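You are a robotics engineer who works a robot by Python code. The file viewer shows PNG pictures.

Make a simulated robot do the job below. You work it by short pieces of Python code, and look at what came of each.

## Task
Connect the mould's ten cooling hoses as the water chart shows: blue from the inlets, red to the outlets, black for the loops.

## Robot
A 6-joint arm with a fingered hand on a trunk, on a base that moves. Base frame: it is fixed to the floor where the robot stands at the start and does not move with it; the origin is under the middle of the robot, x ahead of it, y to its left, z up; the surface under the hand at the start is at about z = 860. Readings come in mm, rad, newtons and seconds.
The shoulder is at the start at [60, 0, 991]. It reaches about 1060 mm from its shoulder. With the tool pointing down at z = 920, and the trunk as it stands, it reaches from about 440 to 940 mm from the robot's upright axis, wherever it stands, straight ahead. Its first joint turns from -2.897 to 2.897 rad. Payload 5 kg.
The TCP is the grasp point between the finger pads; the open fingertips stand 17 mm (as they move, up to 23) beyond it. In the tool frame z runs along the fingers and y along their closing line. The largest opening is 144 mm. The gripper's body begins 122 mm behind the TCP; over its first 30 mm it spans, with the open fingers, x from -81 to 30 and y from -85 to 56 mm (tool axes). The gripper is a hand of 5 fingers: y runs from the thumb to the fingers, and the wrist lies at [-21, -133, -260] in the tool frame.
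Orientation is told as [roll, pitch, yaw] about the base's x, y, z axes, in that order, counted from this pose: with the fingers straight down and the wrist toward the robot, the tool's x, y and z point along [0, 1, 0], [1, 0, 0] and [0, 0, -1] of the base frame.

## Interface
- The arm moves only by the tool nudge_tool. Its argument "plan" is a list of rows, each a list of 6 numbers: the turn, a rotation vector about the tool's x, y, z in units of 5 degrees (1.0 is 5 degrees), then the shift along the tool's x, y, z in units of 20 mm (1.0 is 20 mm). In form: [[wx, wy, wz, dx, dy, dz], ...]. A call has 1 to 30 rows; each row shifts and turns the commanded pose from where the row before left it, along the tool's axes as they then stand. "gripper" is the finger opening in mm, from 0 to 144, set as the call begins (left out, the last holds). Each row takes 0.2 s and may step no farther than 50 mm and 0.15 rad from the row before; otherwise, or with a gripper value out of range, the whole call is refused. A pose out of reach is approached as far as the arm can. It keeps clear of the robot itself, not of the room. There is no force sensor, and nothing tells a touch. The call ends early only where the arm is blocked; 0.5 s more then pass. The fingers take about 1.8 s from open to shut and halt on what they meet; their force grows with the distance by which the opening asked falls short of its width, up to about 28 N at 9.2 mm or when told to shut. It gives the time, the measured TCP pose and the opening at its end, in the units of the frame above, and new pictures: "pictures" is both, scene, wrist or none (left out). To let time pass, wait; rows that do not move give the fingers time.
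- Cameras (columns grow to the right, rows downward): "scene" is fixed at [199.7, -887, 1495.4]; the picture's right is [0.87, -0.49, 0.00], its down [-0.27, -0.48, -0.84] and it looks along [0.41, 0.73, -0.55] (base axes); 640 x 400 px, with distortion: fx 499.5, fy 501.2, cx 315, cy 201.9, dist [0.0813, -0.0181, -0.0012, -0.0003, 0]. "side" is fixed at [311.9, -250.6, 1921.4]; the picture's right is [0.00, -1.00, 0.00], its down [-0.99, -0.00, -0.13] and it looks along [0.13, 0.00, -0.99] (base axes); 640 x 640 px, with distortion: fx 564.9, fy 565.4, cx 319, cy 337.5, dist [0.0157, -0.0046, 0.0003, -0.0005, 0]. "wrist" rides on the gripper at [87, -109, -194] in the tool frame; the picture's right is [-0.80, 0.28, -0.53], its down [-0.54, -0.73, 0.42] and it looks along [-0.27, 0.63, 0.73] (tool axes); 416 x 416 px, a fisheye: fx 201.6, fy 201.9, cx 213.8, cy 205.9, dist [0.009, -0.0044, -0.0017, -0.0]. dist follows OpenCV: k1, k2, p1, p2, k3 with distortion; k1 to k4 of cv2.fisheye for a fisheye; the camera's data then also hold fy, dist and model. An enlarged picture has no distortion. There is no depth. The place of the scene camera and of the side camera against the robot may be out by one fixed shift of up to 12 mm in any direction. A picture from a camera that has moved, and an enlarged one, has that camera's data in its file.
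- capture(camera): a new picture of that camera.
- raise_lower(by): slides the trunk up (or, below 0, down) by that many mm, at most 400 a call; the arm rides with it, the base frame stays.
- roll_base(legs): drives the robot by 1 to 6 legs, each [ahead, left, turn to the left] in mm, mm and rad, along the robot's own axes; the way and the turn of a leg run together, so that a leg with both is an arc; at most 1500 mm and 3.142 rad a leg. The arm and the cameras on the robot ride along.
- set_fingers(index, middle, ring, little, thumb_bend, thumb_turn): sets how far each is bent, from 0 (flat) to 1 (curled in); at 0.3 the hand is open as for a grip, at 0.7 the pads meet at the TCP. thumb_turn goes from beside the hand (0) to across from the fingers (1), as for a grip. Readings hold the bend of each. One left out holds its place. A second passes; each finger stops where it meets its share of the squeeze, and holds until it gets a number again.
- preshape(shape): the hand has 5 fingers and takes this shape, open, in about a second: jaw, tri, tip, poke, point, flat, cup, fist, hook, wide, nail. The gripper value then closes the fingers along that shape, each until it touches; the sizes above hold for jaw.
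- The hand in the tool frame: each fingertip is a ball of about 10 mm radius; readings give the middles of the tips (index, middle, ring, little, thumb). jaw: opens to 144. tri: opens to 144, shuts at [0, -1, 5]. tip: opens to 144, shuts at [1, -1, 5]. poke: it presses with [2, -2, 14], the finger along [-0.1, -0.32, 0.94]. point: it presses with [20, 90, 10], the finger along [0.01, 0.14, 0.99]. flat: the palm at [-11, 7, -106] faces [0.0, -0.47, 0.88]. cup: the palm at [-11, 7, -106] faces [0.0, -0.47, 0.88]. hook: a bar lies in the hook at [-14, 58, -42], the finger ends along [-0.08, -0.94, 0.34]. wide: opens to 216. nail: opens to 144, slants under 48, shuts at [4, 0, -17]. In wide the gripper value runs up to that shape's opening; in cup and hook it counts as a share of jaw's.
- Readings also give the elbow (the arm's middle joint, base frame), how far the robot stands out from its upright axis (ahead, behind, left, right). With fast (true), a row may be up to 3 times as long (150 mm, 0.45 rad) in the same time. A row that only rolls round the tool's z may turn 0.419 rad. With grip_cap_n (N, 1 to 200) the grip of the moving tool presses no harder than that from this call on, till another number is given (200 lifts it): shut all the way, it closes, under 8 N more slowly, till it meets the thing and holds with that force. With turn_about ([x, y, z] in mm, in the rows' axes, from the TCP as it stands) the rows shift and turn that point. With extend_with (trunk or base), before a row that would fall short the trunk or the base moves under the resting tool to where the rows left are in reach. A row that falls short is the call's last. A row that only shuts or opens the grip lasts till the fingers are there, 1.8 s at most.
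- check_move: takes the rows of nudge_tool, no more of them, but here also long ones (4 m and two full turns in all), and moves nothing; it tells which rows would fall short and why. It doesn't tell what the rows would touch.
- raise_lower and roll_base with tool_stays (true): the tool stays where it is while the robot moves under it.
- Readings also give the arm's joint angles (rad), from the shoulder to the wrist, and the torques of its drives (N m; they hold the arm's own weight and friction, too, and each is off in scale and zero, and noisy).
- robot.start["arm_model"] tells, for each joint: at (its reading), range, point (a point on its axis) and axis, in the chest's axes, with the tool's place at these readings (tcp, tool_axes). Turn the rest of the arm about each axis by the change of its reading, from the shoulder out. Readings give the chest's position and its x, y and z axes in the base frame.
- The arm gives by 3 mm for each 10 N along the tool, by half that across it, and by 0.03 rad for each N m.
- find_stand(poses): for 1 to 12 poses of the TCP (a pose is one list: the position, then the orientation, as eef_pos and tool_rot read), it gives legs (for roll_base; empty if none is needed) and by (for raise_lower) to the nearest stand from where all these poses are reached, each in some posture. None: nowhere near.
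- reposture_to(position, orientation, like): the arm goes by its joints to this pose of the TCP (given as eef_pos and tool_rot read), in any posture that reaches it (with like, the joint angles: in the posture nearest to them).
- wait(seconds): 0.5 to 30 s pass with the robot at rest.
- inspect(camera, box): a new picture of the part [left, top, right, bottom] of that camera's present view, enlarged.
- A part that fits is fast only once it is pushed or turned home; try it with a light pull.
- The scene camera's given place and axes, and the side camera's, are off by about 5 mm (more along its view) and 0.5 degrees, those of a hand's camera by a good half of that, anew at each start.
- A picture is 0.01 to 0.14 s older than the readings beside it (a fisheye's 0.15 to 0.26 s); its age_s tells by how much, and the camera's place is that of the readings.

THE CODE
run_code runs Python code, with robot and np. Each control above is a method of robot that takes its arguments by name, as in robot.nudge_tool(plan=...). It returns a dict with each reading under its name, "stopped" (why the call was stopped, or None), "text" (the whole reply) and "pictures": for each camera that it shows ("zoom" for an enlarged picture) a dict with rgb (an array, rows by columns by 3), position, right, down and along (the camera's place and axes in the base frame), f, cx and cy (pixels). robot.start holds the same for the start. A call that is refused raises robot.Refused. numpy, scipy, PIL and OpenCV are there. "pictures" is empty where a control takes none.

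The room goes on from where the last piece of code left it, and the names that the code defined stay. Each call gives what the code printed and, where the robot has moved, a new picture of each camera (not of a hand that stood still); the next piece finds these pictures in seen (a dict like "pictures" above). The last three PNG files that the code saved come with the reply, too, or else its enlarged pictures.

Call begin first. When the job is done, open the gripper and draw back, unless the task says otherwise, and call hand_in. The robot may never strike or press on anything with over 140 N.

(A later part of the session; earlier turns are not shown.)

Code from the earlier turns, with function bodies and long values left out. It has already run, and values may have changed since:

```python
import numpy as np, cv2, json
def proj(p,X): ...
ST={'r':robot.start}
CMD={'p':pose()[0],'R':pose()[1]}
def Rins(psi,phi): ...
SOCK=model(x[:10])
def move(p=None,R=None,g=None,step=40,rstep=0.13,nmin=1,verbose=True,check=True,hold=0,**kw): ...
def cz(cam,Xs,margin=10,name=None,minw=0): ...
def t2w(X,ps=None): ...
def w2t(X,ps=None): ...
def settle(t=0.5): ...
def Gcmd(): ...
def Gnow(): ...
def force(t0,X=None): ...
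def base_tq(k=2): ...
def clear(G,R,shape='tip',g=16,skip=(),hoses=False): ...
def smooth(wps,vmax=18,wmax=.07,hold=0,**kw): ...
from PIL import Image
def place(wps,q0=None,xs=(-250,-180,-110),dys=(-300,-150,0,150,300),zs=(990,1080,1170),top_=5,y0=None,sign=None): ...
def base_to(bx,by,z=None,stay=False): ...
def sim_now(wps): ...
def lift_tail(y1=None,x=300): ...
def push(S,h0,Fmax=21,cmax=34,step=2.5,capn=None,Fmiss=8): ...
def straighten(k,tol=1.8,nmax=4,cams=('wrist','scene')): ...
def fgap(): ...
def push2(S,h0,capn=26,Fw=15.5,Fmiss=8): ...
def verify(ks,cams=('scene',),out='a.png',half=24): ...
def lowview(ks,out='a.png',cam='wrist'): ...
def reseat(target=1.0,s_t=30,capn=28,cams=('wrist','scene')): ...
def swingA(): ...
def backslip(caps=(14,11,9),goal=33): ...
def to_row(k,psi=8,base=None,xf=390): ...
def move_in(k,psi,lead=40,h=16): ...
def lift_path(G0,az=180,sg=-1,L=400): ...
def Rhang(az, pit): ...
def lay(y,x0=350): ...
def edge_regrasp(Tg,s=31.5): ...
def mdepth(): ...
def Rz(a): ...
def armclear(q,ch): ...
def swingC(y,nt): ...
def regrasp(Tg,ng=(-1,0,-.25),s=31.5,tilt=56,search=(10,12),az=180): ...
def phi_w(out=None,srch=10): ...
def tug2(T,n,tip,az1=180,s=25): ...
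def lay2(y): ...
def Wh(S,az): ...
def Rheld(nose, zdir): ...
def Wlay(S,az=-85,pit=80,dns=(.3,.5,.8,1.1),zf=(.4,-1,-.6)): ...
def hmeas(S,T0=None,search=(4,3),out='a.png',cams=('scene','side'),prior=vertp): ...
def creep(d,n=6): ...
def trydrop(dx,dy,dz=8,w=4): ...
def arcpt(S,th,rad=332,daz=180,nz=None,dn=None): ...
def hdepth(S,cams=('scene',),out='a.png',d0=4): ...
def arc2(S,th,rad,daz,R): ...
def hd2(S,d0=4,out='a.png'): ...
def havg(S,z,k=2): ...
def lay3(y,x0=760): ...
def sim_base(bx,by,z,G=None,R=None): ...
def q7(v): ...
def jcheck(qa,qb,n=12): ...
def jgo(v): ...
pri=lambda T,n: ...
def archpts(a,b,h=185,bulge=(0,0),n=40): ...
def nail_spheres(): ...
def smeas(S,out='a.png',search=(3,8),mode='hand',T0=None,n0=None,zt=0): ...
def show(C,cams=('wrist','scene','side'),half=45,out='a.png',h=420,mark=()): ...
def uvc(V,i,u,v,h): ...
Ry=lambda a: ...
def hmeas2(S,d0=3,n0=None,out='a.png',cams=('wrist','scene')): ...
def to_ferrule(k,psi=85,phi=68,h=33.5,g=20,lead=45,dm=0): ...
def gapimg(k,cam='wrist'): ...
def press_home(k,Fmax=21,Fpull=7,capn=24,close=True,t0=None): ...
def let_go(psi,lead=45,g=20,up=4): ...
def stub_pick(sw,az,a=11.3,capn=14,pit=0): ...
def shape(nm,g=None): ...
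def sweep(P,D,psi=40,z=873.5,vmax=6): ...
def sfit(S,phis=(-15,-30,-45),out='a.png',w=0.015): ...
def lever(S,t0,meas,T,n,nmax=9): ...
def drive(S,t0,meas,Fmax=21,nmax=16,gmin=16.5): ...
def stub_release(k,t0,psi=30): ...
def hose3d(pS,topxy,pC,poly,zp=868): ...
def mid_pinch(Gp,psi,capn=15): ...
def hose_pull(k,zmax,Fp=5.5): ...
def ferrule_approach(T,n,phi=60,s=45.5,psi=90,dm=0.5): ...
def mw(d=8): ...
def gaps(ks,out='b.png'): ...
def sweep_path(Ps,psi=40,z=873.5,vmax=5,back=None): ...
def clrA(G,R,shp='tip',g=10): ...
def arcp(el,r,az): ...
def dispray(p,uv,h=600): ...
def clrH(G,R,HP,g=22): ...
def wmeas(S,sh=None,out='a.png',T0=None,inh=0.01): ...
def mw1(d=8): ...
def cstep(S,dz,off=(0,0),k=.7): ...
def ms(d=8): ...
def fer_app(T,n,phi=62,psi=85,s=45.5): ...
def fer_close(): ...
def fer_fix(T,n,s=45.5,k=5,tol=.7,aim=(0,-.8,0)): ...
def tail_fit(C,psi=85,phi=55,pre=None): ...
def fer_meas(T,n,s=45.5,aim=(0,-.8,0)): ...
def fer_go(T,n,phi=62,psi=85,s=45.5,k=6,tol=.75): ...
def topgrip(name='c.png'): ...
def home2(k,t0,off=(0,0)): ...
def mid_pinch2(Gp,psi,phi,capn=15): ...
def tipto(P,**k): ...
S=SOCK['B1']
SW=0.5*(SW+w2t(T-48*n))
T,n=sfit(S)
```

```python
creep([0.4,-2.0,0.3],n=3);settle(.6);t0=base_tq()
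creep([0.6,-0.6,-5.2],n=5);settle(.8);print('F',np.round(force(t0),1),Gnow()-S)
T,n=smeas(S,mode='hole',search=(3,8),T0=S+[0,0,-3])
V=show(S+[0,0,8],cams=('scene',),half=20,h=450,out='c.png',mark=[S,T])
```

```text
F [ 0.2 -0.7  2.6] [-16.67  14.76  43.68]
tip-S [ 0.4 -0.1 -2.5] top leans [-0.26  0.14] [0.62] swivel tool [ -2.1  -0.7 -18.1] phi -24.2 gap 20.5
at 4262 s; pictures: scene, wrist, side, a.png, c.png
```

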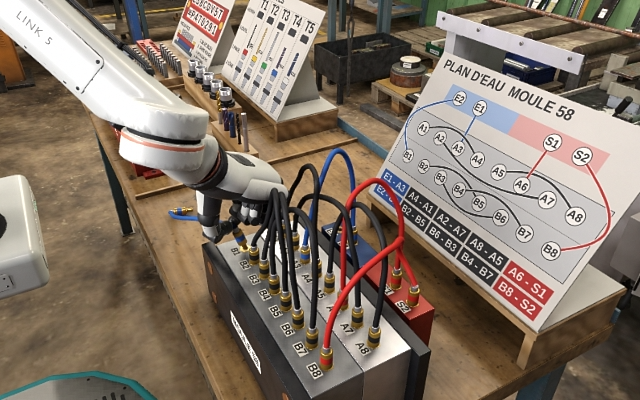

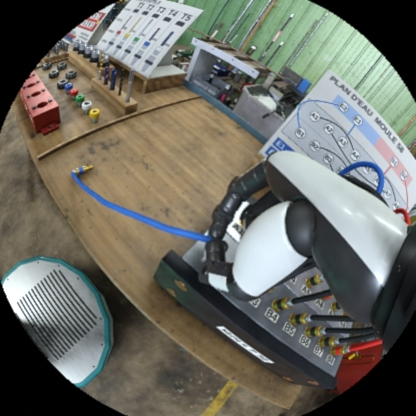

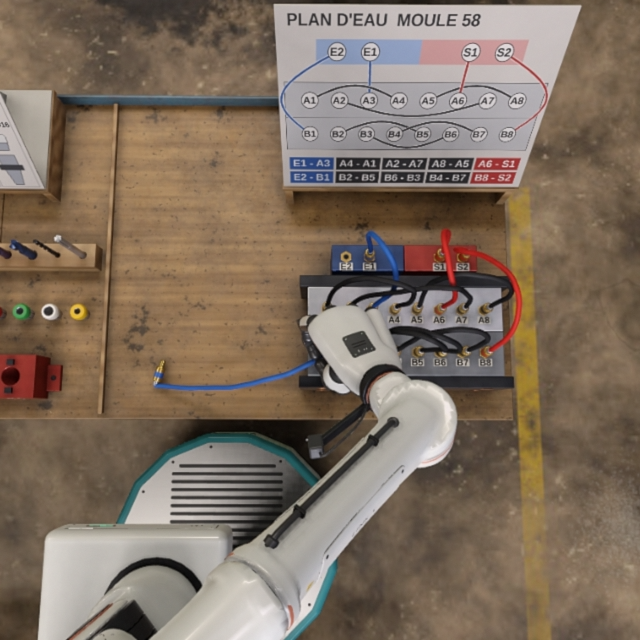

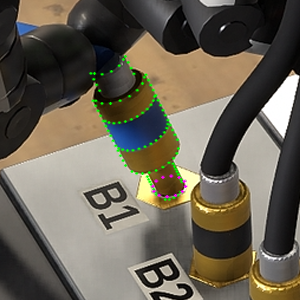

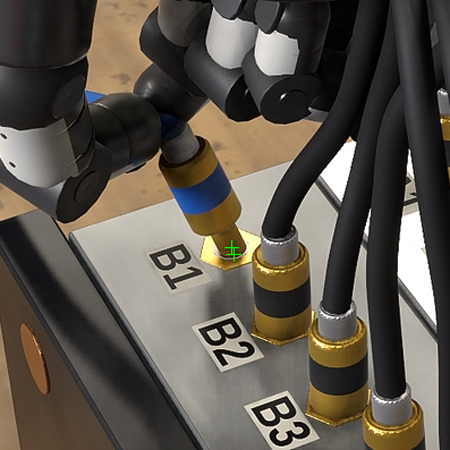

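```python
T,n=lever(S,t0,lambda:smeas(S,mode='hole',search=(3,8),T0=S+[0,0,-4]),T,n,nmax=4)
V=show(S+[0,0,25],cams=('scene','wrist'),half=45,h=450,out='c.png')
```

```text
F [-2.3  1.9  5.9] G [-14.6  11.7  44.2] tip-S [ 0.   0.  -2.2] top leans [-0.18  0.03] [0.65] swivel tool [ -4.2  -0.5 -19.7] phi -16.7 gap 20.5
F [-2.6  2.5  3.4] G [-9.2 12.8 42.4] tip-S [ 0.2 -0.5 -5.5] top leans [-0.06  0.13] [0.62] swivel tool [ -1.7   1.1 -18. ] phi -19.8 gap 20.5
F [-4.1  5.1  3.6] G [-8.7  8.  40.7] tip-S [ 0.1  0.3 -6.2] top leans [-0.04 -0.07] [0.62] swivel tool [ -5.1   0.1 -20.1] phi -8.8 gap 20.5
F [-3.4  1.9  3.5] G [-6.1 10.2 41.4] tip-S [-0.   0.2 -6. ] top leans [ 0.01 -0.06] [0.58] swivel tool [ -6.7  -0.6 -20. ] phi -8.3 gap 20.5
at 4268 s; pictures: scene, wrist, side, a.png, c.png
```

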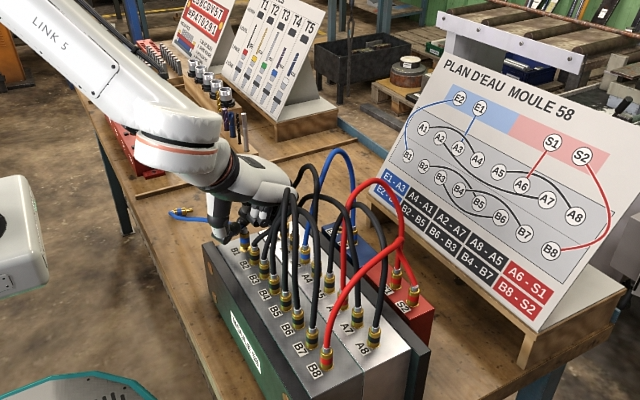

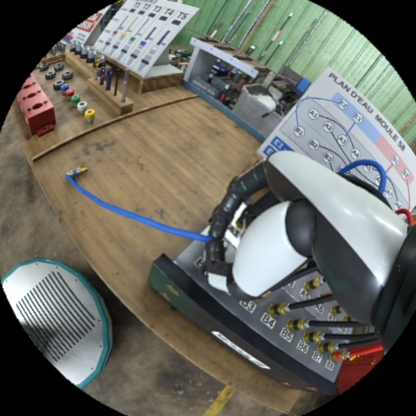

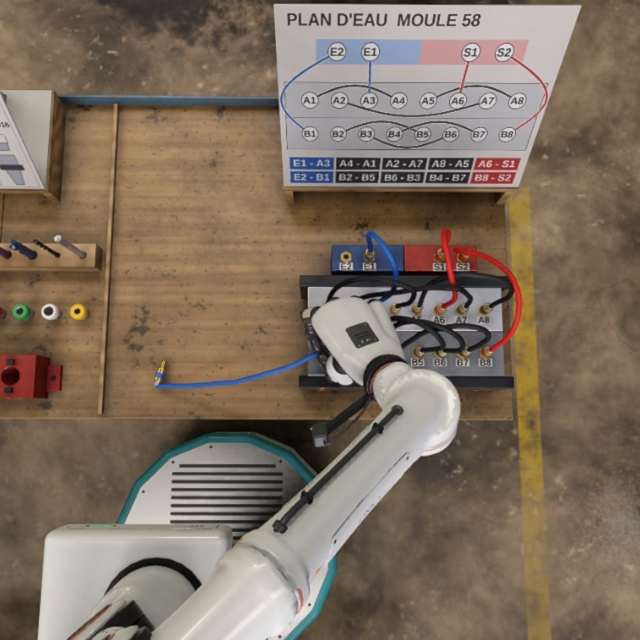

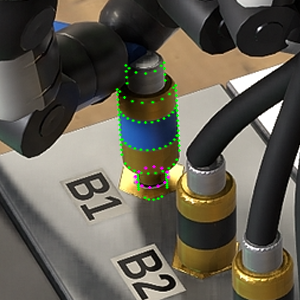

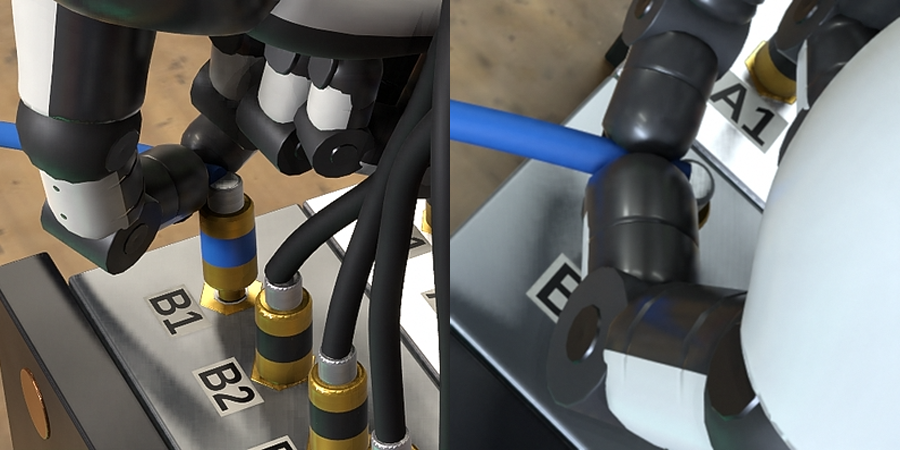

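```python
c=S+[0,0,42];Rn=Rins(20,-7);dR=Rn@CMD['R'].T
pn=c+dR@(CMD['p']-c)+[0,0.3,0]
move(pn,Rn,rstep=.015,step=2,verbose=False,hold=1);settle(.8)
print('F',np.round(force(t0),1),Gnow()-S);T,n=ms()
V=show(S+[0,0,25],cams=('scene','wrist'),half=45,h=450,out='c.png')
```

```text
F [-4.3  4.   2.8] [-6.09 13.11 38.33]
tip-S [-0.   0.2 -6.5] leans [ 0.01 -0.04] [0.57] gap 20.0
at 4271 s; pictures: scene, wrist, side, a.png, c.png
```

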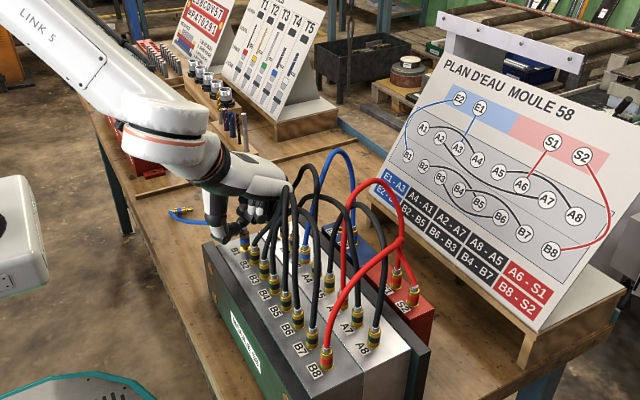

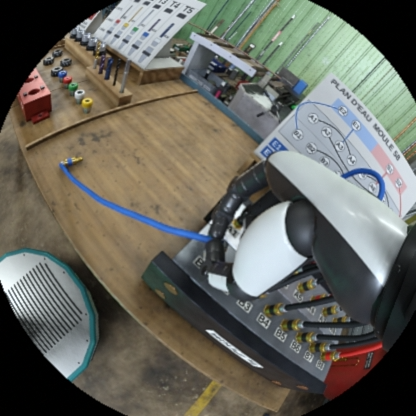

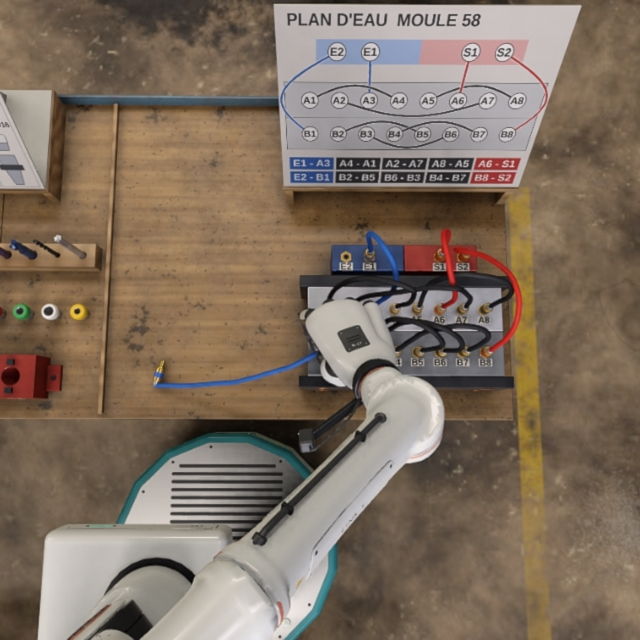

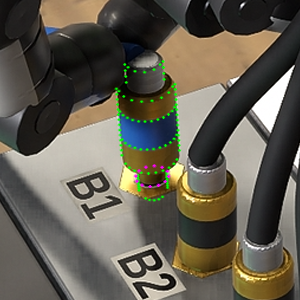

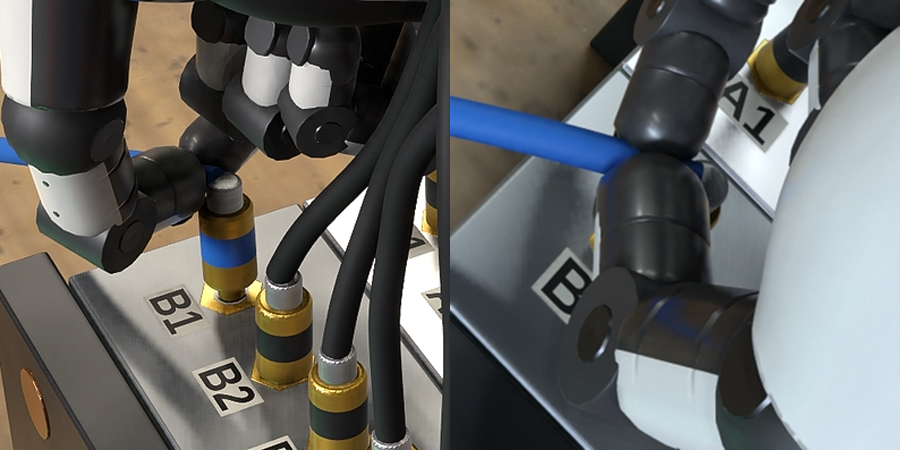

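```python
creep([0,0.6,0],n=2)
T,n=drive(S,t0,ms,nmax=12,gmin=16)
V=show(S+[0,0,25],cams=('scene','wrist'),half=45,h=450,out='c.png')
```

```text
F [-4.6  3.1  5.5] G [-6.5 10.7 38.7] tip-S [-0.   0.1 -7.2] leans [ 0.02 -0.02] [0.54] gap 20.6
F [-4.2  3.1  8.3] G [-6.4 10.6 38.2] tip-S [-0.1  0.  -7.6] leans [ 0.03 -0.01] [0.53] gap 20.6
F [-3.9  3.2  9.8] G [-5.3 10.9 37.6] tip-S [-0.1  0.1 -7.8] leans [ 0.03 -0.02] [0.53] gap 20.7
F [-4.2  3.2 13.3] G [-4.6 11.2 37.3] tip-S [-0.1  0.1 -8.3] leans [ 0.04 -0.02] [0.52] gap 19.9
F [-3.7  2.  14.8] G [-3.5 11.9 36.1] tip-S [-0.1  0.1 -8.2] leans [ 0.03 -0.01] [0.51] gap 20.5
F [-1.5  3.1 14.8] G [-5.6 11.6 34.8] tip-S [-0.1  0.1 -9.1] leans [ 0.02 -0.01] [0.5] gap 20.6
F [-5.1  4.  16.6] G [-4.8 10.  35.8] tip-S [-0.2  0.1 -9.5] leans [ 0.04 -0.02] [0.5] gap 21.5
F [-3.4  4.6 15.3] G [-3.4  9.4 32.8] tip-S [ -0.1   0.2 -10.2] leans [ 0.03 -0.02] [0.48] gap 22.4
F [-0.1  5.3 13.5] G [-3.3  9.9 30.2] tip-S [ -0.3  -0.  -13.2] leans [ 0.03 -0.  ] [0.47] gap 23.6
F [-5.1  8.  13.9] G [-4.5 10.7 28.8] tip-S [ -0.4   0.1 -14.4] leans [ 0.04 -0.01] [0.47] gap 23.1
F [-4.7  9.1 16.8] G [-4.7 10.3 28. ] tip-S [ -0.5  -0.  -14.5] leans [ 0.05 -0.  ] [0.47] gap 23.9
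F [-3.7  8.9 19.7] G [-3.1 10.  27.5] tip-S [ -0.2   0.1 -14.4] leans [ 0.02 -0.01] [0.46] gap 26.2
at 4289 s; pictures: scene, wrist, side, a.png, c.png
```

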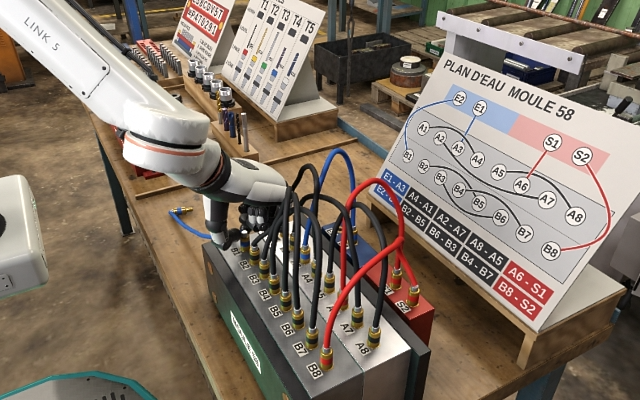

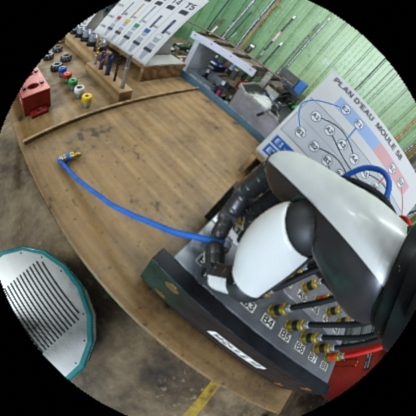

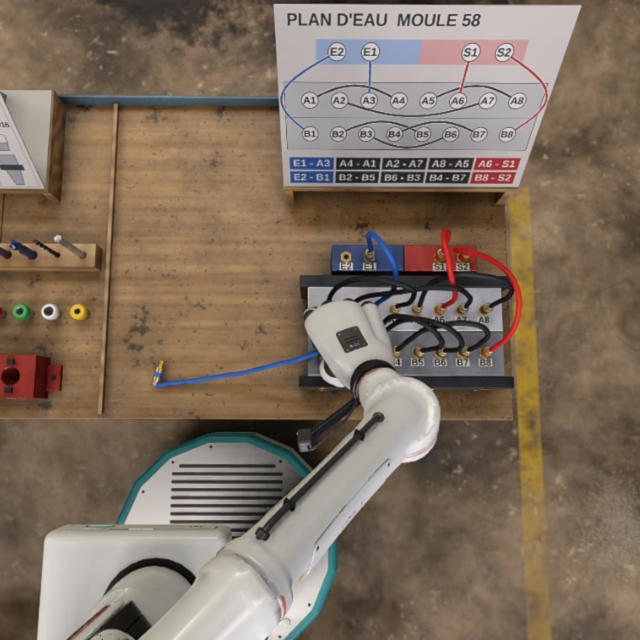

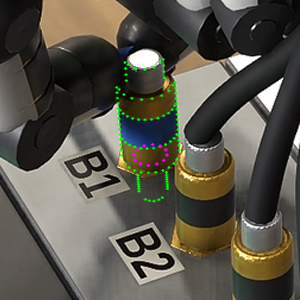

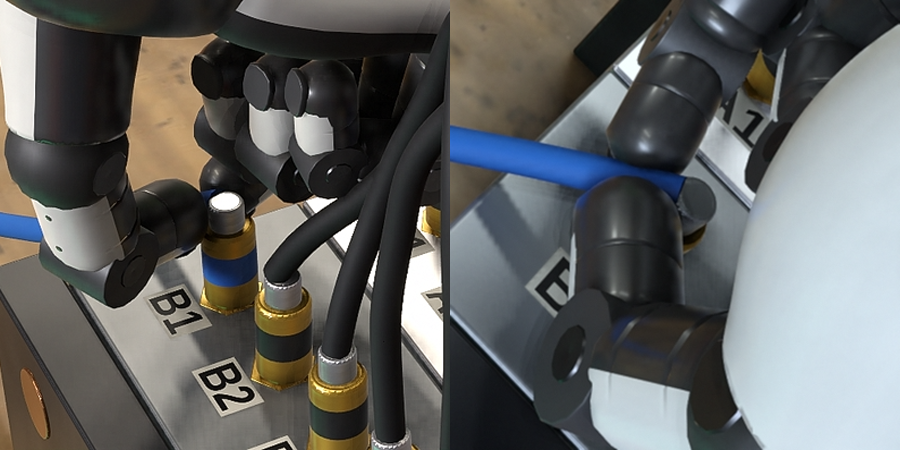

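```python
stub_release('B1',t0,psi=20);settle(1)
shape('tip',26)
W=[([430,-130,1170],Rins(35,0))];assert sim_now(W);smooth(W,vmax=20);settle()
V=show(S+[0,0,25],cams=('scene','wrist'),half=60,h=450,out='c.png')
```

```text
sim margin 0.41 s6 1.15 [ 0.83  0.01  2.   -2.1  -1.17  1.91]
sim margin 0.27 s6 1.27 [ 0.58 -0.13  1.95 -2.1  -1.35  2.1 ]
at 4305 s; pictures: scene, wrist, side, c.png
```

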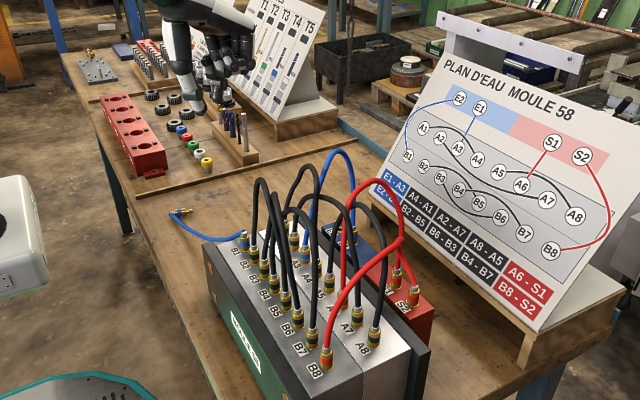

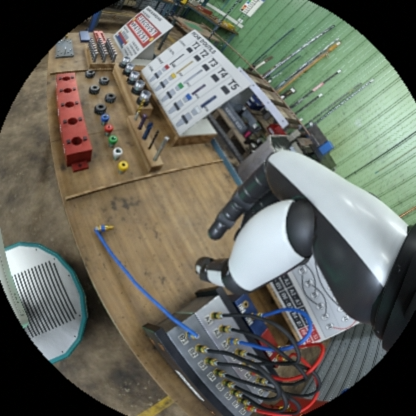

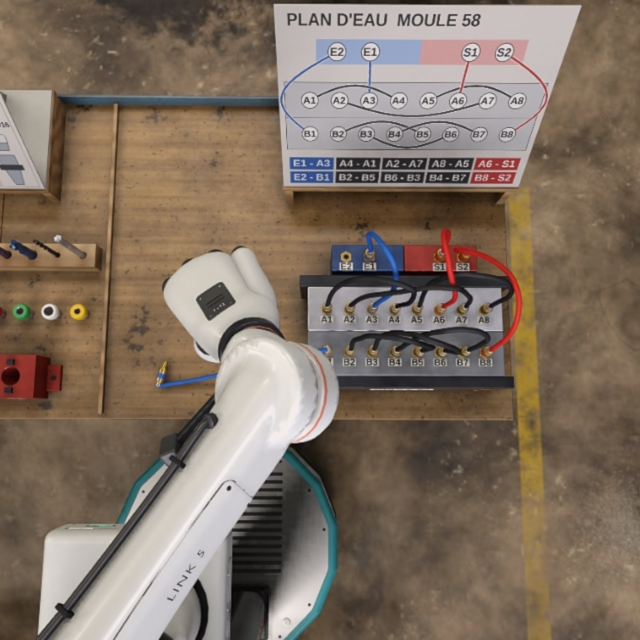

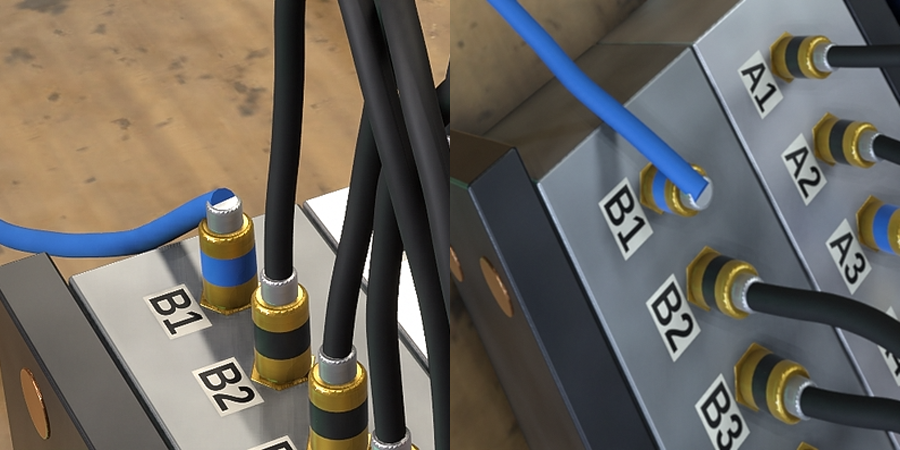

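```python
Xs=[[350,-280,1000],[430,-280,1010],[350,60,860],[430,60,860]]
v1=cz('wrist',Xs,5);vs=cz('scene',Xs,5)
W=[([620,-60,1130],Rins(40,0))];assert sim_now(W);smooth(W,vmax=25);settle(1)
v2=cz('wrist',Xs,5)
ims=[v1['rgb'],v2['rgb'],vs['rgb']];h=max(i.shape[0] for i in ims)
Image.fromarray(np.hstack([np.pad(i,((0,h-i.shape[0]),(0,0),(0,0))) for i in ims])).save('a.png');print([i.shape for i in ims],v1['position'],v2['position'])
```

```text
sim margin 0.41 s6 1.19 [ 0.29  0.32  1.52 -2.18 -1.19  2.21]
[(416, 416, 3), (416, 416, 3), (397, 640, 3)] [ 289.25 -121.11 1366.33] [ 478.93  -62.93 1325.33]
at 4309 s; pictures: scene, wrist, side, a.png
```

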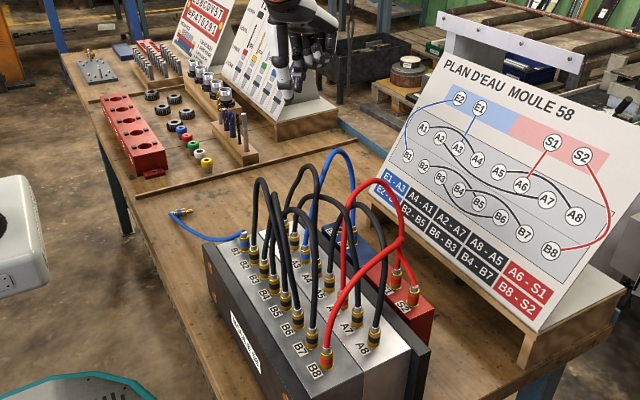

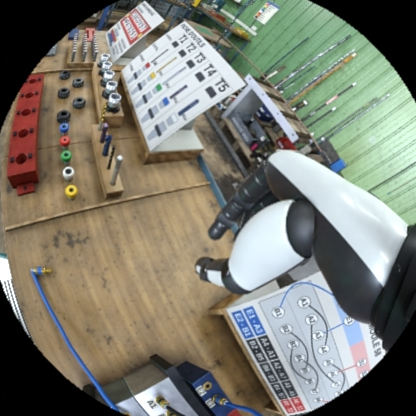

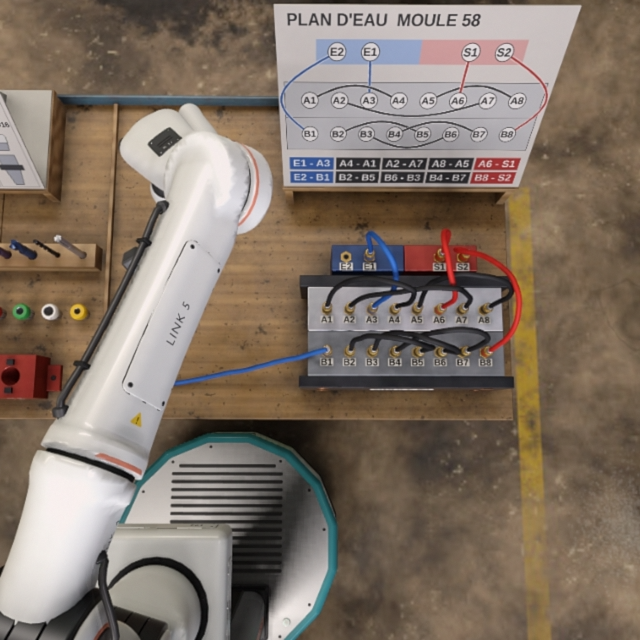

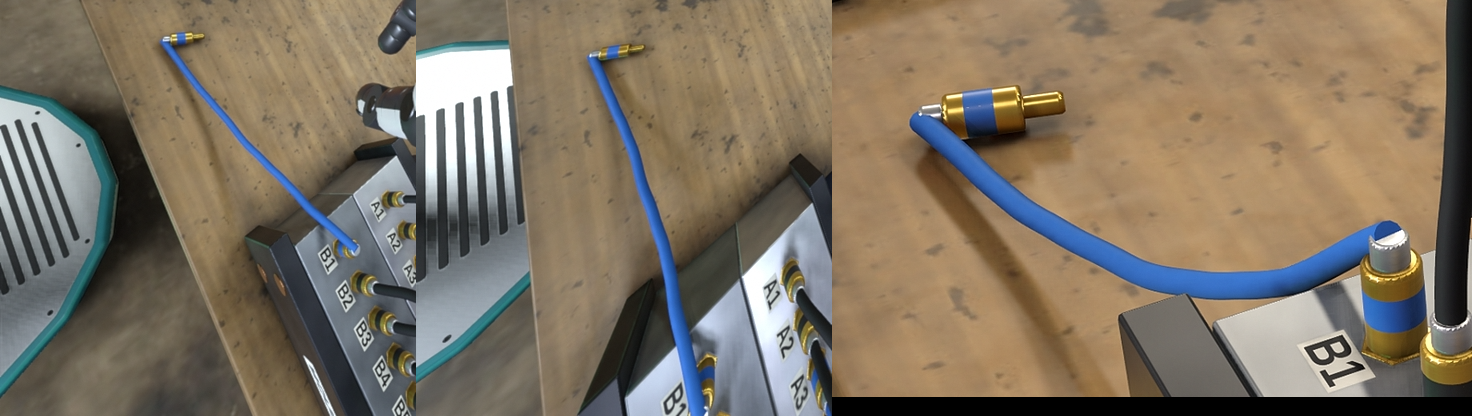

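```python
from scipy import ndimage as ndi
from scipy.optimize import minimize
def bluemask(im):
    a=im.astype(float);return (a[...,2]>a[...,0]+45)&(a[...,2]>a[...,1]+20)
def ridge(p):
    m=bluemask(p['rgb']);d=ndi.distance_transform_edt(m);o=ndi.distance_transform_edt(~m);return ndi.gaussian_filter(d-o,1.)
vt=cz('side',Xs,5)
VV=[v1,v2,vs,vt];RR=[ridge(p) for p in VV]
def sc_(X):
    s=0
    for p,r in zip(VV,RR):
        u=proj(p,X);dist=np.linalg.norm(X-np.array(p['position']));mm=dist/p['f']
        s+=ndi.map_coordinates(r,[[u[1]],[u[0]]],order=1,mode='nearest')[0]*mm
    return s
HP=[]
for y in range(-250,0,15):
    best=max(((sc_(np.array([x_,y,z])),x_,z) for x_ in range(355,425,4) for z in range(864,1010,5)))
    r=minimize(lambda a:-sc_(np.array([a[0],y,a[1]])),best[1:],method='Nelder-Mead');HP.append([r.x[0],y,r.x[1]]);print(np.round(HP[-1],1),round(-r.fun,1))
HP=np.array(HP);sw=S+[0,0,34];L=np.cumsum(np.linalg.norm(np.diff(np.vstack([sw,HP]),axis=0),axis=1));print(np.round(L))
```

```text
[ 414.5 -250.   986.2] 27.1
[ 411.6 -235.   972.2] 26.2
[ 408.6 -220.   959.3] 24.8
[ 407.5 -205.   947.5] 23.3
[ 405.4 -190.   937.4] 22.3
[ 402.5 -175.   927.9] 22.4
[ 399.2 -160.   919.2] 21.3
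[ 396.3 -145.   911.6] 21.4
[ 393.  -130.   904.1] 20.9
[ 390.9 -115.   897.4] 20.5
[ 389.2 -100.   891.8] 20.5
[386.8 -85.  886.9] 20.4
[383.8 -70.  882.3] 20.7
[381.  -55.  878.6] 20.5
[377.7 -40.  875.2] 20.7
[375.2 -25.  872.5] 21.3
[372.6 -10.  871.1] 21.2
[ 30.  50.  71.  90. 108. 126. 143. 161. 178. 194. 210. 226. 242. 258. 274. 289. 304.]
at 4309 s; pictures: 6758_zoom.png
```

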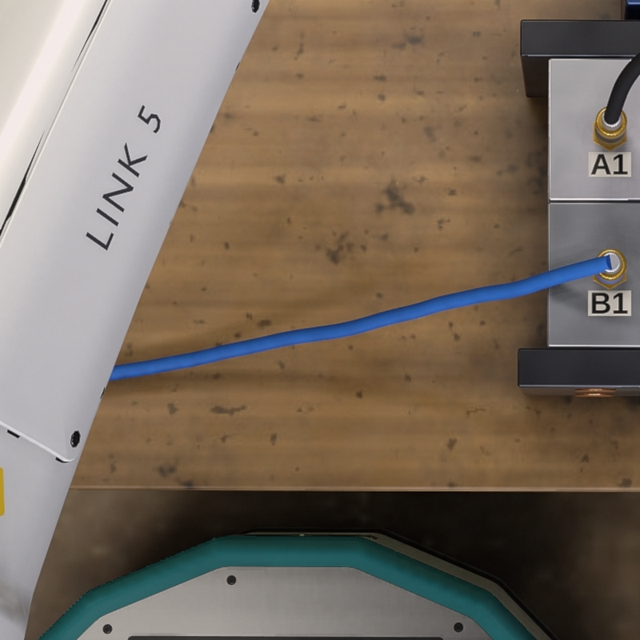

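```python
SE=SOCK['E2']
for psi in (-10,0,10,20,30,45):
    for phi in (42,52,62,70):
        R=Rins(psi,phi);G=SE+[0,0,31]
        print(psi,phi,clear(G,R,'tip',10),clrA(G,R,'tip',10))
```

```text
-10 42 {'manifold': 19, 'E1': 21, 'mould': 23} {'E1': (25, 28), 'A1': (44, 98), 'A2': (59, 55)}
-10 52 {'manifold': 19, 'E1': 21, 'mould': 23} {'E1': (24, 29), 'A1': (48, 68), 'A2': (60, 45)}
-10 62 {'manifold': 20, 'E1': 21, 'mould': 24} {'E1': (24, 31), 'A1': (50, 55), 'A2': (61, 41)}
-10 70 {'E1': 21, 'manifold': 21, 'mould': 25} {'E1': (24, 32), 'A1': (52, 49), 'A2': (62, 35)}
0 42 {'manifold': 19, 'mould': 23, 'E1': 24} {'E1': (29, 28), 'A1': (30, 105), 'A2': (52, 69)}
0 52 {'manifold': 19, 'mould': 23, 'E1': 24} {'E1': (28, 29), 'A1': (36, 80), 'A2': (54, 57)}
0 62 {'manifold': 20, 'E1': 24, 'mould': 24} {'E1': (27, 31), 'A1': (39, 64), 'A2': (56, 46)}
0 70 {'manifold': 21, 'E1': 24, 'mould': 25} {'E1': (27, 32), 'A1': (41, 52), 'A2': (57, 42)}
10 42 {'manifold': 19, 'E1': 21, 'mould': 23} {'A1': (15, 112), 'E1': (26, 28), 'A2': (43, 83)}
10 52 {'manifold': 19, 'E1': 21, 'mould': 24} {'A1': (22, 86), 'E1': (25, 29), 'A2': (46, 62)}
10 62 {'manifold': 20, 'E1': 21, 'mould': 25} {'E1': (24, 31), 'A1': (26, 69), 'A2': (49, 55)}
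10 70 {'manifold': 21, 'E1': 22, 'mould': 26} {'E1': (24, 32), 'A1': (28, 55), 'A2': (49, 45)}
20 42 {'E1': 18, 'manifold': 19, 'mould': 24} {'A1': (-2, 112), 'E1': (22, 28), 'A2': (31, 98)}
20 52 {'E1': 18, 'manifold': 19, 'mould': 25} {'A1': (6, 92), 'E1': (21, 29), 'A2': (36, 74)}
20 62 {'E1': 18, 'manifold': 20, 'A1': 25} {'A1': (10, 73), 'E1': (21, 31), 'A2': (39, 60)}
20 70 {'E1': 18, 'A1': 20, 'manifold': 21} {'A1': (13, 59), 'E1': (21, 32), 'A2': (40, 49)}
30 42 {'E1': 15, 'manifold': 19, 'mould': 25} {'A1': (-17, 120), 'A2': (17, 105), 'B1': (18, 202)}
30 52 {'E1': 15, 'manifold': 19, 'mould': 26} {'A1': (-11, 92), 'B1': (15, 177), 'E1': (18, 29)}
30 62 {'E1': 15, 'A1': 19, 'manifold': 20} {'A1': (-6, 73), 'E1': (18, 31), 'A2': (27, 64)}
30 70 {'A1': 10, 'E1': 15, 'manifold': 21} {'A1': (-3, 62), 'E1': (18, 32), 'A2': (28, 55)}
45 42 {'E1': 11, 'manifold': 19, 'mould': 28} {'A1': (-15, 172), 'A2': (-6, 112), 'B1': (6, 196)}
45 52 {'E1': 11, 'manifold': 19, 'mould': 28} {'B1': (-19, 172), 'A1': (-11, 98), 'A2': (1, 86)}
45 62 {'E1': 11, 'A1': 18, 'manifold': 20} {'B1': (-15, 141), 'A1': (-13, 77), 'A2': (6, 73)}
45 70 {'mould': 0, 'A1': 6, 'E1': 12} {'A1': (-13, 62), 'B1': (-4, 115), 'A2': (8, 59)}
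at 4309 s; pictures: none, as the robot has not moved
```

```python
for psi,phi in ((0,52),(10,45),(10,55),(20,45),(20,55),(30,55),(30,62)):
    R=Rins(psi,phi);print(psi,phi)
    res=place([(SE+[0,0,31],R),(SE+[-15,70,75],R)],xs=(-180,-110,-40),dys=(300,450,600,750,900),zs=(1000,1090,1175),top_=3)
```

```text
0 52
  0.15 base(-40,444,1090) m0.15 s6 0.14 [ 0.91  0.89  1.02 -2.61 -0.23  1.55] [ 0.86  0.64  1.33 -2.71 -0.14  1.63]
  0.09 base(-40,444,1175) m0.71 s6 0.07 [ 0.91  0.99  1.06 -1.95 -0.11  0.83] [ 0.86  0.74  1.39 -0.82 -0.07 -0.3 ]
  -1.00 base(-40,444,1000) m-1.00 s6 0.00 [ 0.91  0.83  0.89 -2.78 -0.43  1.83] [ 0.86  0.58  1.2  -2.86 -0.35  1.92]
10 45
  0.47 base(-40,444,1175) m0.54 s6 0.39 [ 0.98  1.05  0.89 -2.11 -0.49  1.14] [ 0.94  0.77  1.27 -1.95 -0.39  0.92]
  0.47 base(-40,444,1090) m0.47 s6 0.50 [ 0.98  0.97  0.82 -2.29 -0.61  1.4 ] [ 0.94  0.69  1.2  -2.24 -0.5   1.3 ]
  0.31 base(-40,294,1000) m0.31 s6 0.42 [ 0.85  0.49  1.39 -2.4  -0.43  1.47] [ 0.78  0.29  1.57 -2.55 -0.42  1.64]
10 55
  0.47 base(-40,444,1000) m0.61 s6 0.39 [ 0.96  0.81  0.96 -2.25 -0.47  1.21] [ 0.92  0.56  1.26 -2.25 -0.39  1.18]
  0.42 base(-40,294,1175) m0.69 s6 0.35 [ 0.82  0.68  1.65 -0.4  -0.36 -0.69] [ 0.74  0.47  1.87 -0.19 -0.35 -0.86]
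  0.40 base(-40,144,1175) m0.40 s6 0.48 [ 0.6   0.47  2.01  0.24 -0.51 -1.12] [ 0.49  0.28  2.16  0.5  -0.48 -1.32]
20 45
  0.68 base(-40,294,1000) m0.68 s6 0.59 [ 0.91  0.52  1.35 -2.1  -0.63  1.17] [ 0.85  0.31  1.54 -2.18 -0.59  1.26]
  0.55 base(-40,294,1090) m0.78 s6 0.46 [ 0.91  0.6   1.46 -1.83 -0.51  0.8 ] [ 0.85  0.38  1.67 -1.87 -0.46  0.84]
  0.52 base(-110,294,1000) m0.52 s6 0.58 [ 0.82  0.66  1.12 -2.27 -0.63  1.39] [ 0.76  0.45  1.34 -2.35 -0.58  1.46]
20 55
  0.64 base(-40,444,1090) m0.64 s6 0.53 [ 1.02  0.92  0.99 -1.78 -0.6   0.69] [ 0.99  0.66  1.33 -1.67 -0.53  0.55]
  0.62 base(-40,444,1175) m0.67 s6 0.52 [ 1.02  1.02  1.02 -1.55 -0.56  0.41] [ 0.99  0.76  1.39 -1.36 -0.52  0.19]
  0.56 base(-40,294,1175) m0.70 s6 0.47 [ 0.89  0.69  1.63 -0.89 -0.5  -0.27] [ 0.83  0.47  1.86 -0.77 -0.47 -0.38]
30 55
  0.75 base(-40,294,1175) m0.75 s6 0.65 [ 0.96  0.72  1.57 -1.17 -0.68 -0.03] [ 0.9   0.5   1.82 -1.09 -0.65 -0.1 ]
  0.73 base(-40,294,1090) m0.77 s6 0.61 [ 0.96  0.6   1.55 -1.41 -0.66  0.24] [ 0.9   0.37  1.77 -1.39 -0.61  0.22]
  0.68 base(-40,294,1000) m0.68 s6 0.64 [ 0.96  0.5   1.47 -1.67 -0.69  0.57] [ 0.9   0.28  1.66 -1.71 -0.64  0.62]
30 62
  0.74 base(-110,294,1175) m0.85 s6 0.62 [ 0.86  0.83  1.46 -0.92 -0.64 -0.3 ] [ 0.8   0.61  1.72 -0.79 -0.62 -0.42]
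  0.71 base(-40,294,1090) m0.71 s6 0.64 [ 0.95  0.59  1.64 -1.1  -0.69 -0.12] [ 0.9   0.36  1.86 -1.06 -0.64 -0.16]
  0.68 base(-40,294,1175) m0.68 s6 0.73 [ 0.95  0.73  1.64 -0.89 -0.75 -0.34] [ 0.9   0.51  1.89 -0.8  -0.73 -0.42]
at 4309 s; pictures: none, as the robot has not moved
```

```python
Gp=np.array([389.7,-105,893.7]);Ln=205
print(np.linalg.norm(Gp-sw))
path=[(arcp(-10,195,100),Rins(10,0)),(arcp(20,192,104),Rins(14,0)),(arcp(45,190,115),Rins(25,0)),(arcp(65,187,135),Rins(45,3)),(arcp(82,185,170),Rins(80,6))]
down=[(arcp(60,180,178),Rins(88,14)),(arcp(30,165,180),Rins(90,26)),(np.array([275,S[1],1010.]),Rins(90,36))]
res=place([(Gp+[0,0,120],Rins(9,0)),(Gp,Rins(9,0))]+path+down,xs=(-250,-215,-180),dys=(250,310,400,480),zs=(1100,1175),y0=S[1],top_=8)
```

```text
203.26945850782224
  0.46 base(-215,37,1175) m0.46 s6 0.39 [ 0.41  0.22  2.05 -2.17 -0.52  2.01] [ 0.99  0.46  1.82 -1.83 -1.59  0.43]
  0.37 base(-215,-22,1100) m0.37 s6 0.35 [ 0.29  0.06  2.04 -2.44 -0.6   2.44] [ 0.92  0.23  1.93 -1.8  -1.63  0.57]
  0.36 base(-215,-22,1175) m0.40 s6 0.30 [ 0.29  0.17  2.11 -2.23 -0.43  2.12] [ 0.92  0.35  1.99 -1.82 -1.49  0.38]
  0.36 base(-180,37,1175) m0.36 s6 0.40 [ 0.45  0.14  2.15 -2.12 -0.53  1.93] [ 1.04  0.42  1.88 -1.85 -1.61  0.39]
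  0.35 base(-250,-22,1175) m0.51 s6 0.29 [ 0.27  0.25  2.   -2.3  -0.44  2.2 ] [ 0.86  0.4   1.91 -1.81 -1.47  0.42]
  0.32 base(-180,37,1100) m0.32 s6 0.45 [ 0.45  0.03  2.07 -2.3  -0.68  2.24] [ 1.04  0.31  1.83 -1.81 -1.76  0.57]
  0.29 base(-180,-22,1175) m0.29 s6 0.31 [ 0.31  0.09  2.21 -2.18 -0.43  2.04] [ 0.98  0.31  2.05 -1.84 -1.52  0.34]
  0.28 base(-180,-22,1100) m0.28 s6 0.35 [ 0.31 -0.03  2.14 -2.41 -0.6   2.39] [ 0.98  0.18  2.   -1.81 -1.67  0.54]
at 4309 s; pictures: none, as the robot has not moved
```

```python
W=[([450,-90,1150],Rins(25,0))];assert sim_now(W);smooth(W,vmax=25);settle()
assert sim_base(-215,60,1175);base_to(-215,60,1175,stay=True)
ok=mid_pinch(Gp,9);print(ok)
V=show(Gnow(),cams=('wrist','scene'),half=45,h=450,out='b.png')
```

```text
sim margin 0.21 s6 1.09 [ 0.45 -0.19  2.06 -2.23 -1.09  2.26]
base sim margin 0.21 s6 1.05 [ 0.43  0.3   1.58 -2.24 -1.06  2.27]
base [-213.4, 60.0, -0.001] None [0.428, 0.293, 0.0, 1.574, -2.234, -1.079, 2.276]
chest [-215.1, 60.5, 1170.4] G [ 450.26  -90.43 1150.15] q [ 0.43  0.29  1.58 -2.23 -1.08  2.27]
sim margin 0.51 s6 0.42 [ 0.46  0.46  2.05 -1.66 -0.42  1.37]
{'table': 21, 'mould': 53, 'B1': 88}
gap 22.140912356991976
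True
at 4330 s; pictures: scene, wrist, side, b.png
```

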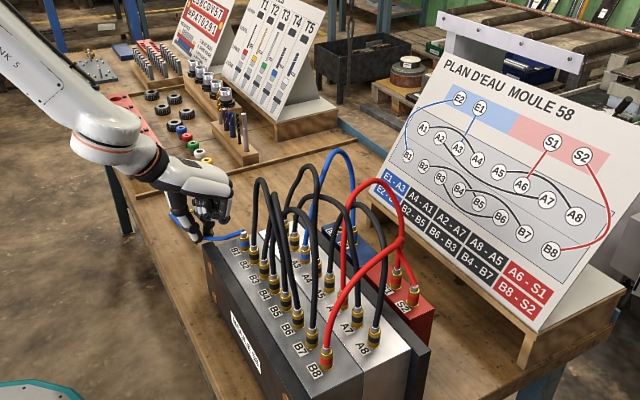

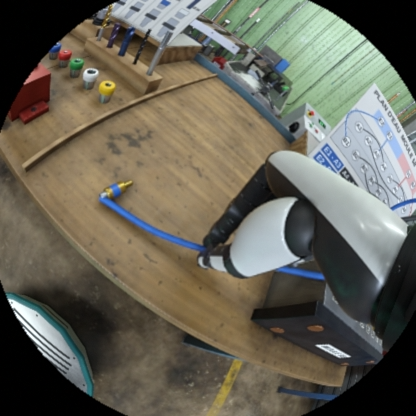

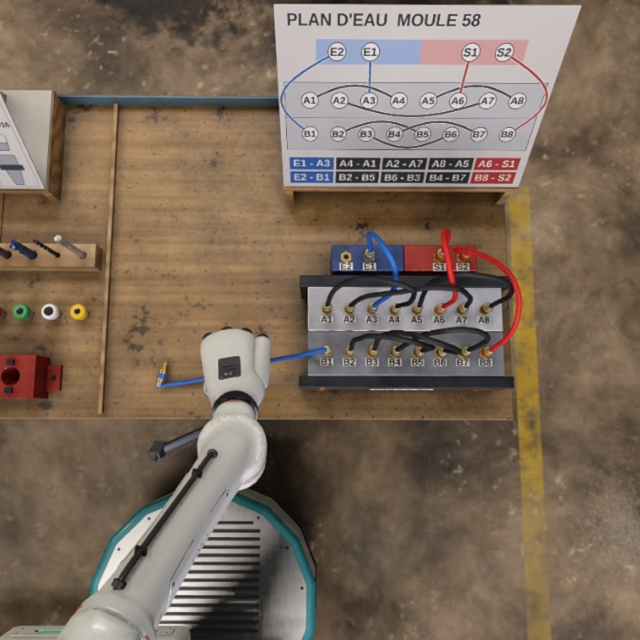

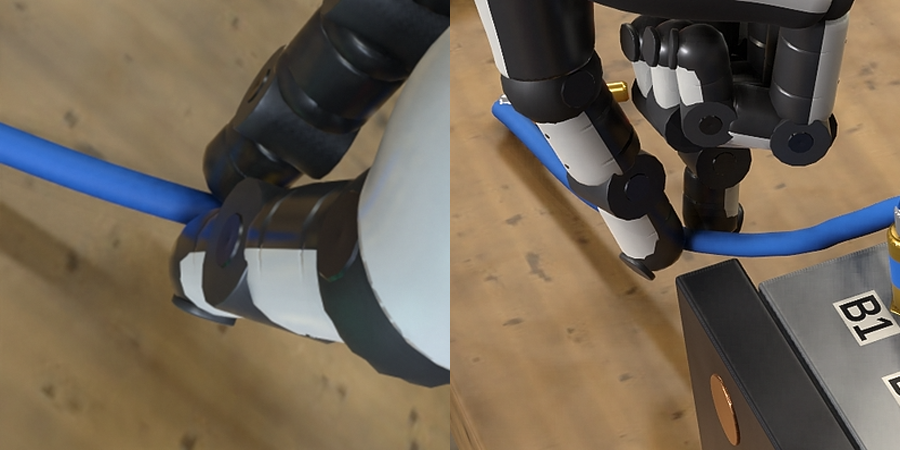

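```python
path=[(arcp(-25,199,99.5),Rins(9,0))]+path
assert sim_now(path);smooth(path[:4],vmax=10,wmax=.04);settle(1);print('gap',fgap())
V=show(S+[0,40,100],cams=('scene',),half=140,h=500,out='b.png')
```

```text
sim margin 0.32 s6 0.42 [ 0.72  0.82  0.67 -1.6  -2.4   2.03]
gap 23.406409378629608
at 4338 s; pictures: scene, wrist, side, b.png
```

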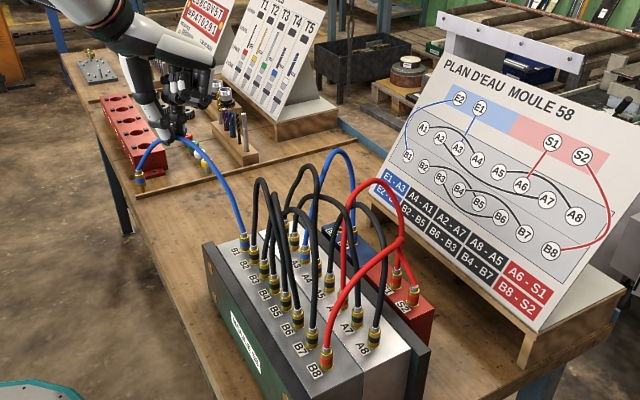

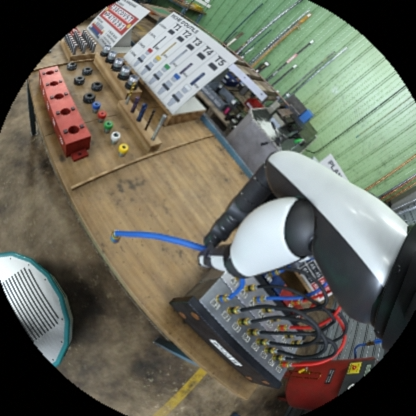

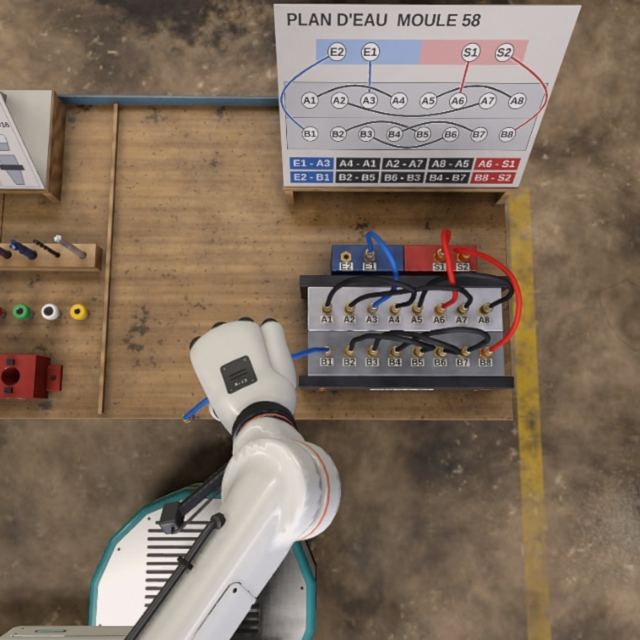

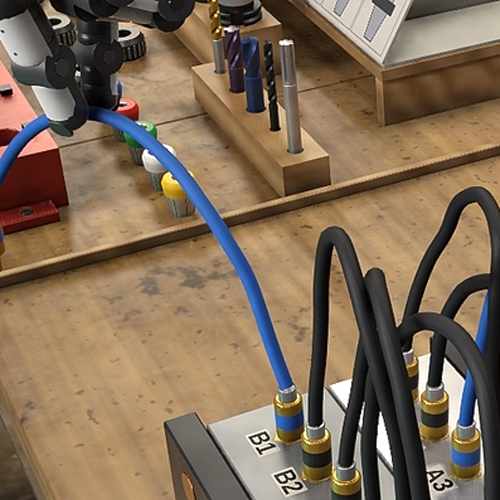

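```python
smooth(path[4:],vmax=8,wmax=.04);settle(1.5);print('gap',fgap())
V=show(S+[-20,0,110],cams=('scene',),half=140,h=500,out='b.png')
```

```text
gap 23.406409378629608
at 4348 s; pictures: scene, wrist, side, b.png
```

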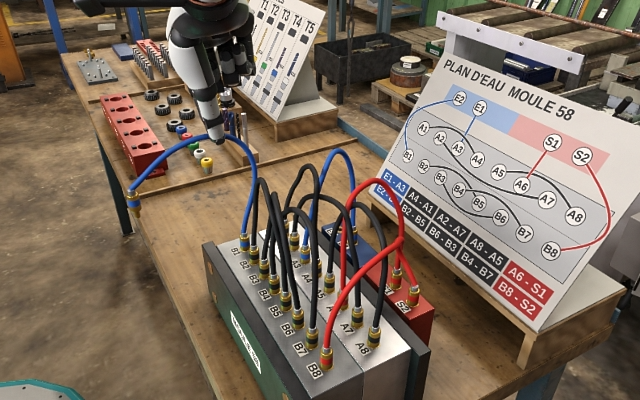

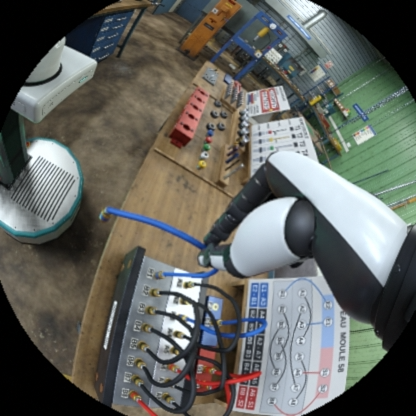

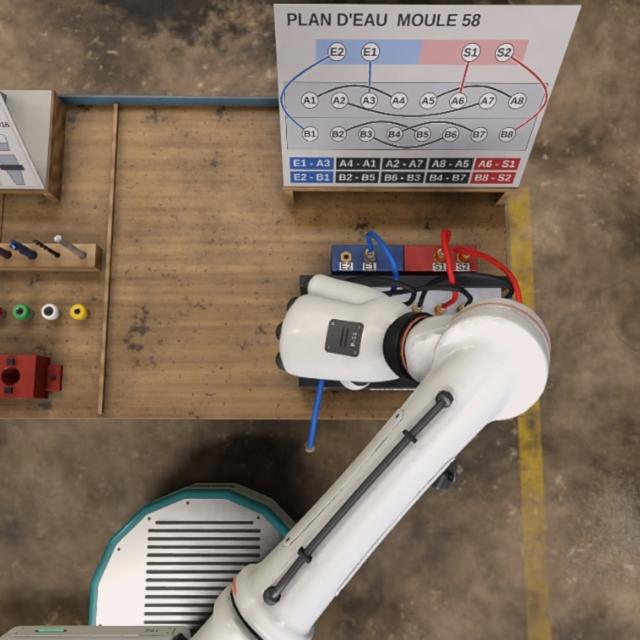

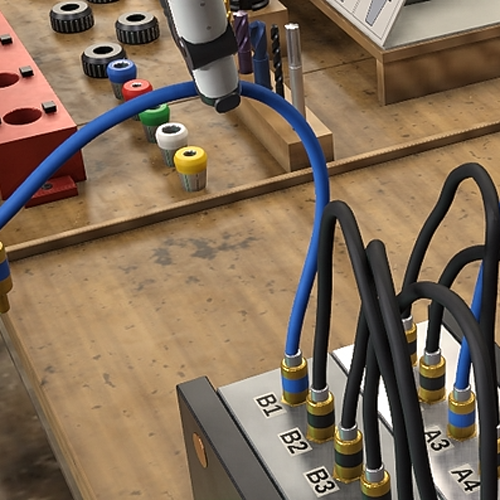

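```python
assert sim_now(down);smooth(down,vmax=9,wmax=.04);settle(1);print('gap',fgap())
V=show(S+[-80,0,0],cams=('scene',),half=160,h=500,out='b.png')
```

```text
sim margin 0.62 s6 1.64 [ 1.01  0.49  1.75 -1.83 -1.64  0.46]
gap 23.406409378629608
at 4357 s; pictures: scene, wrist, side, b.png
```

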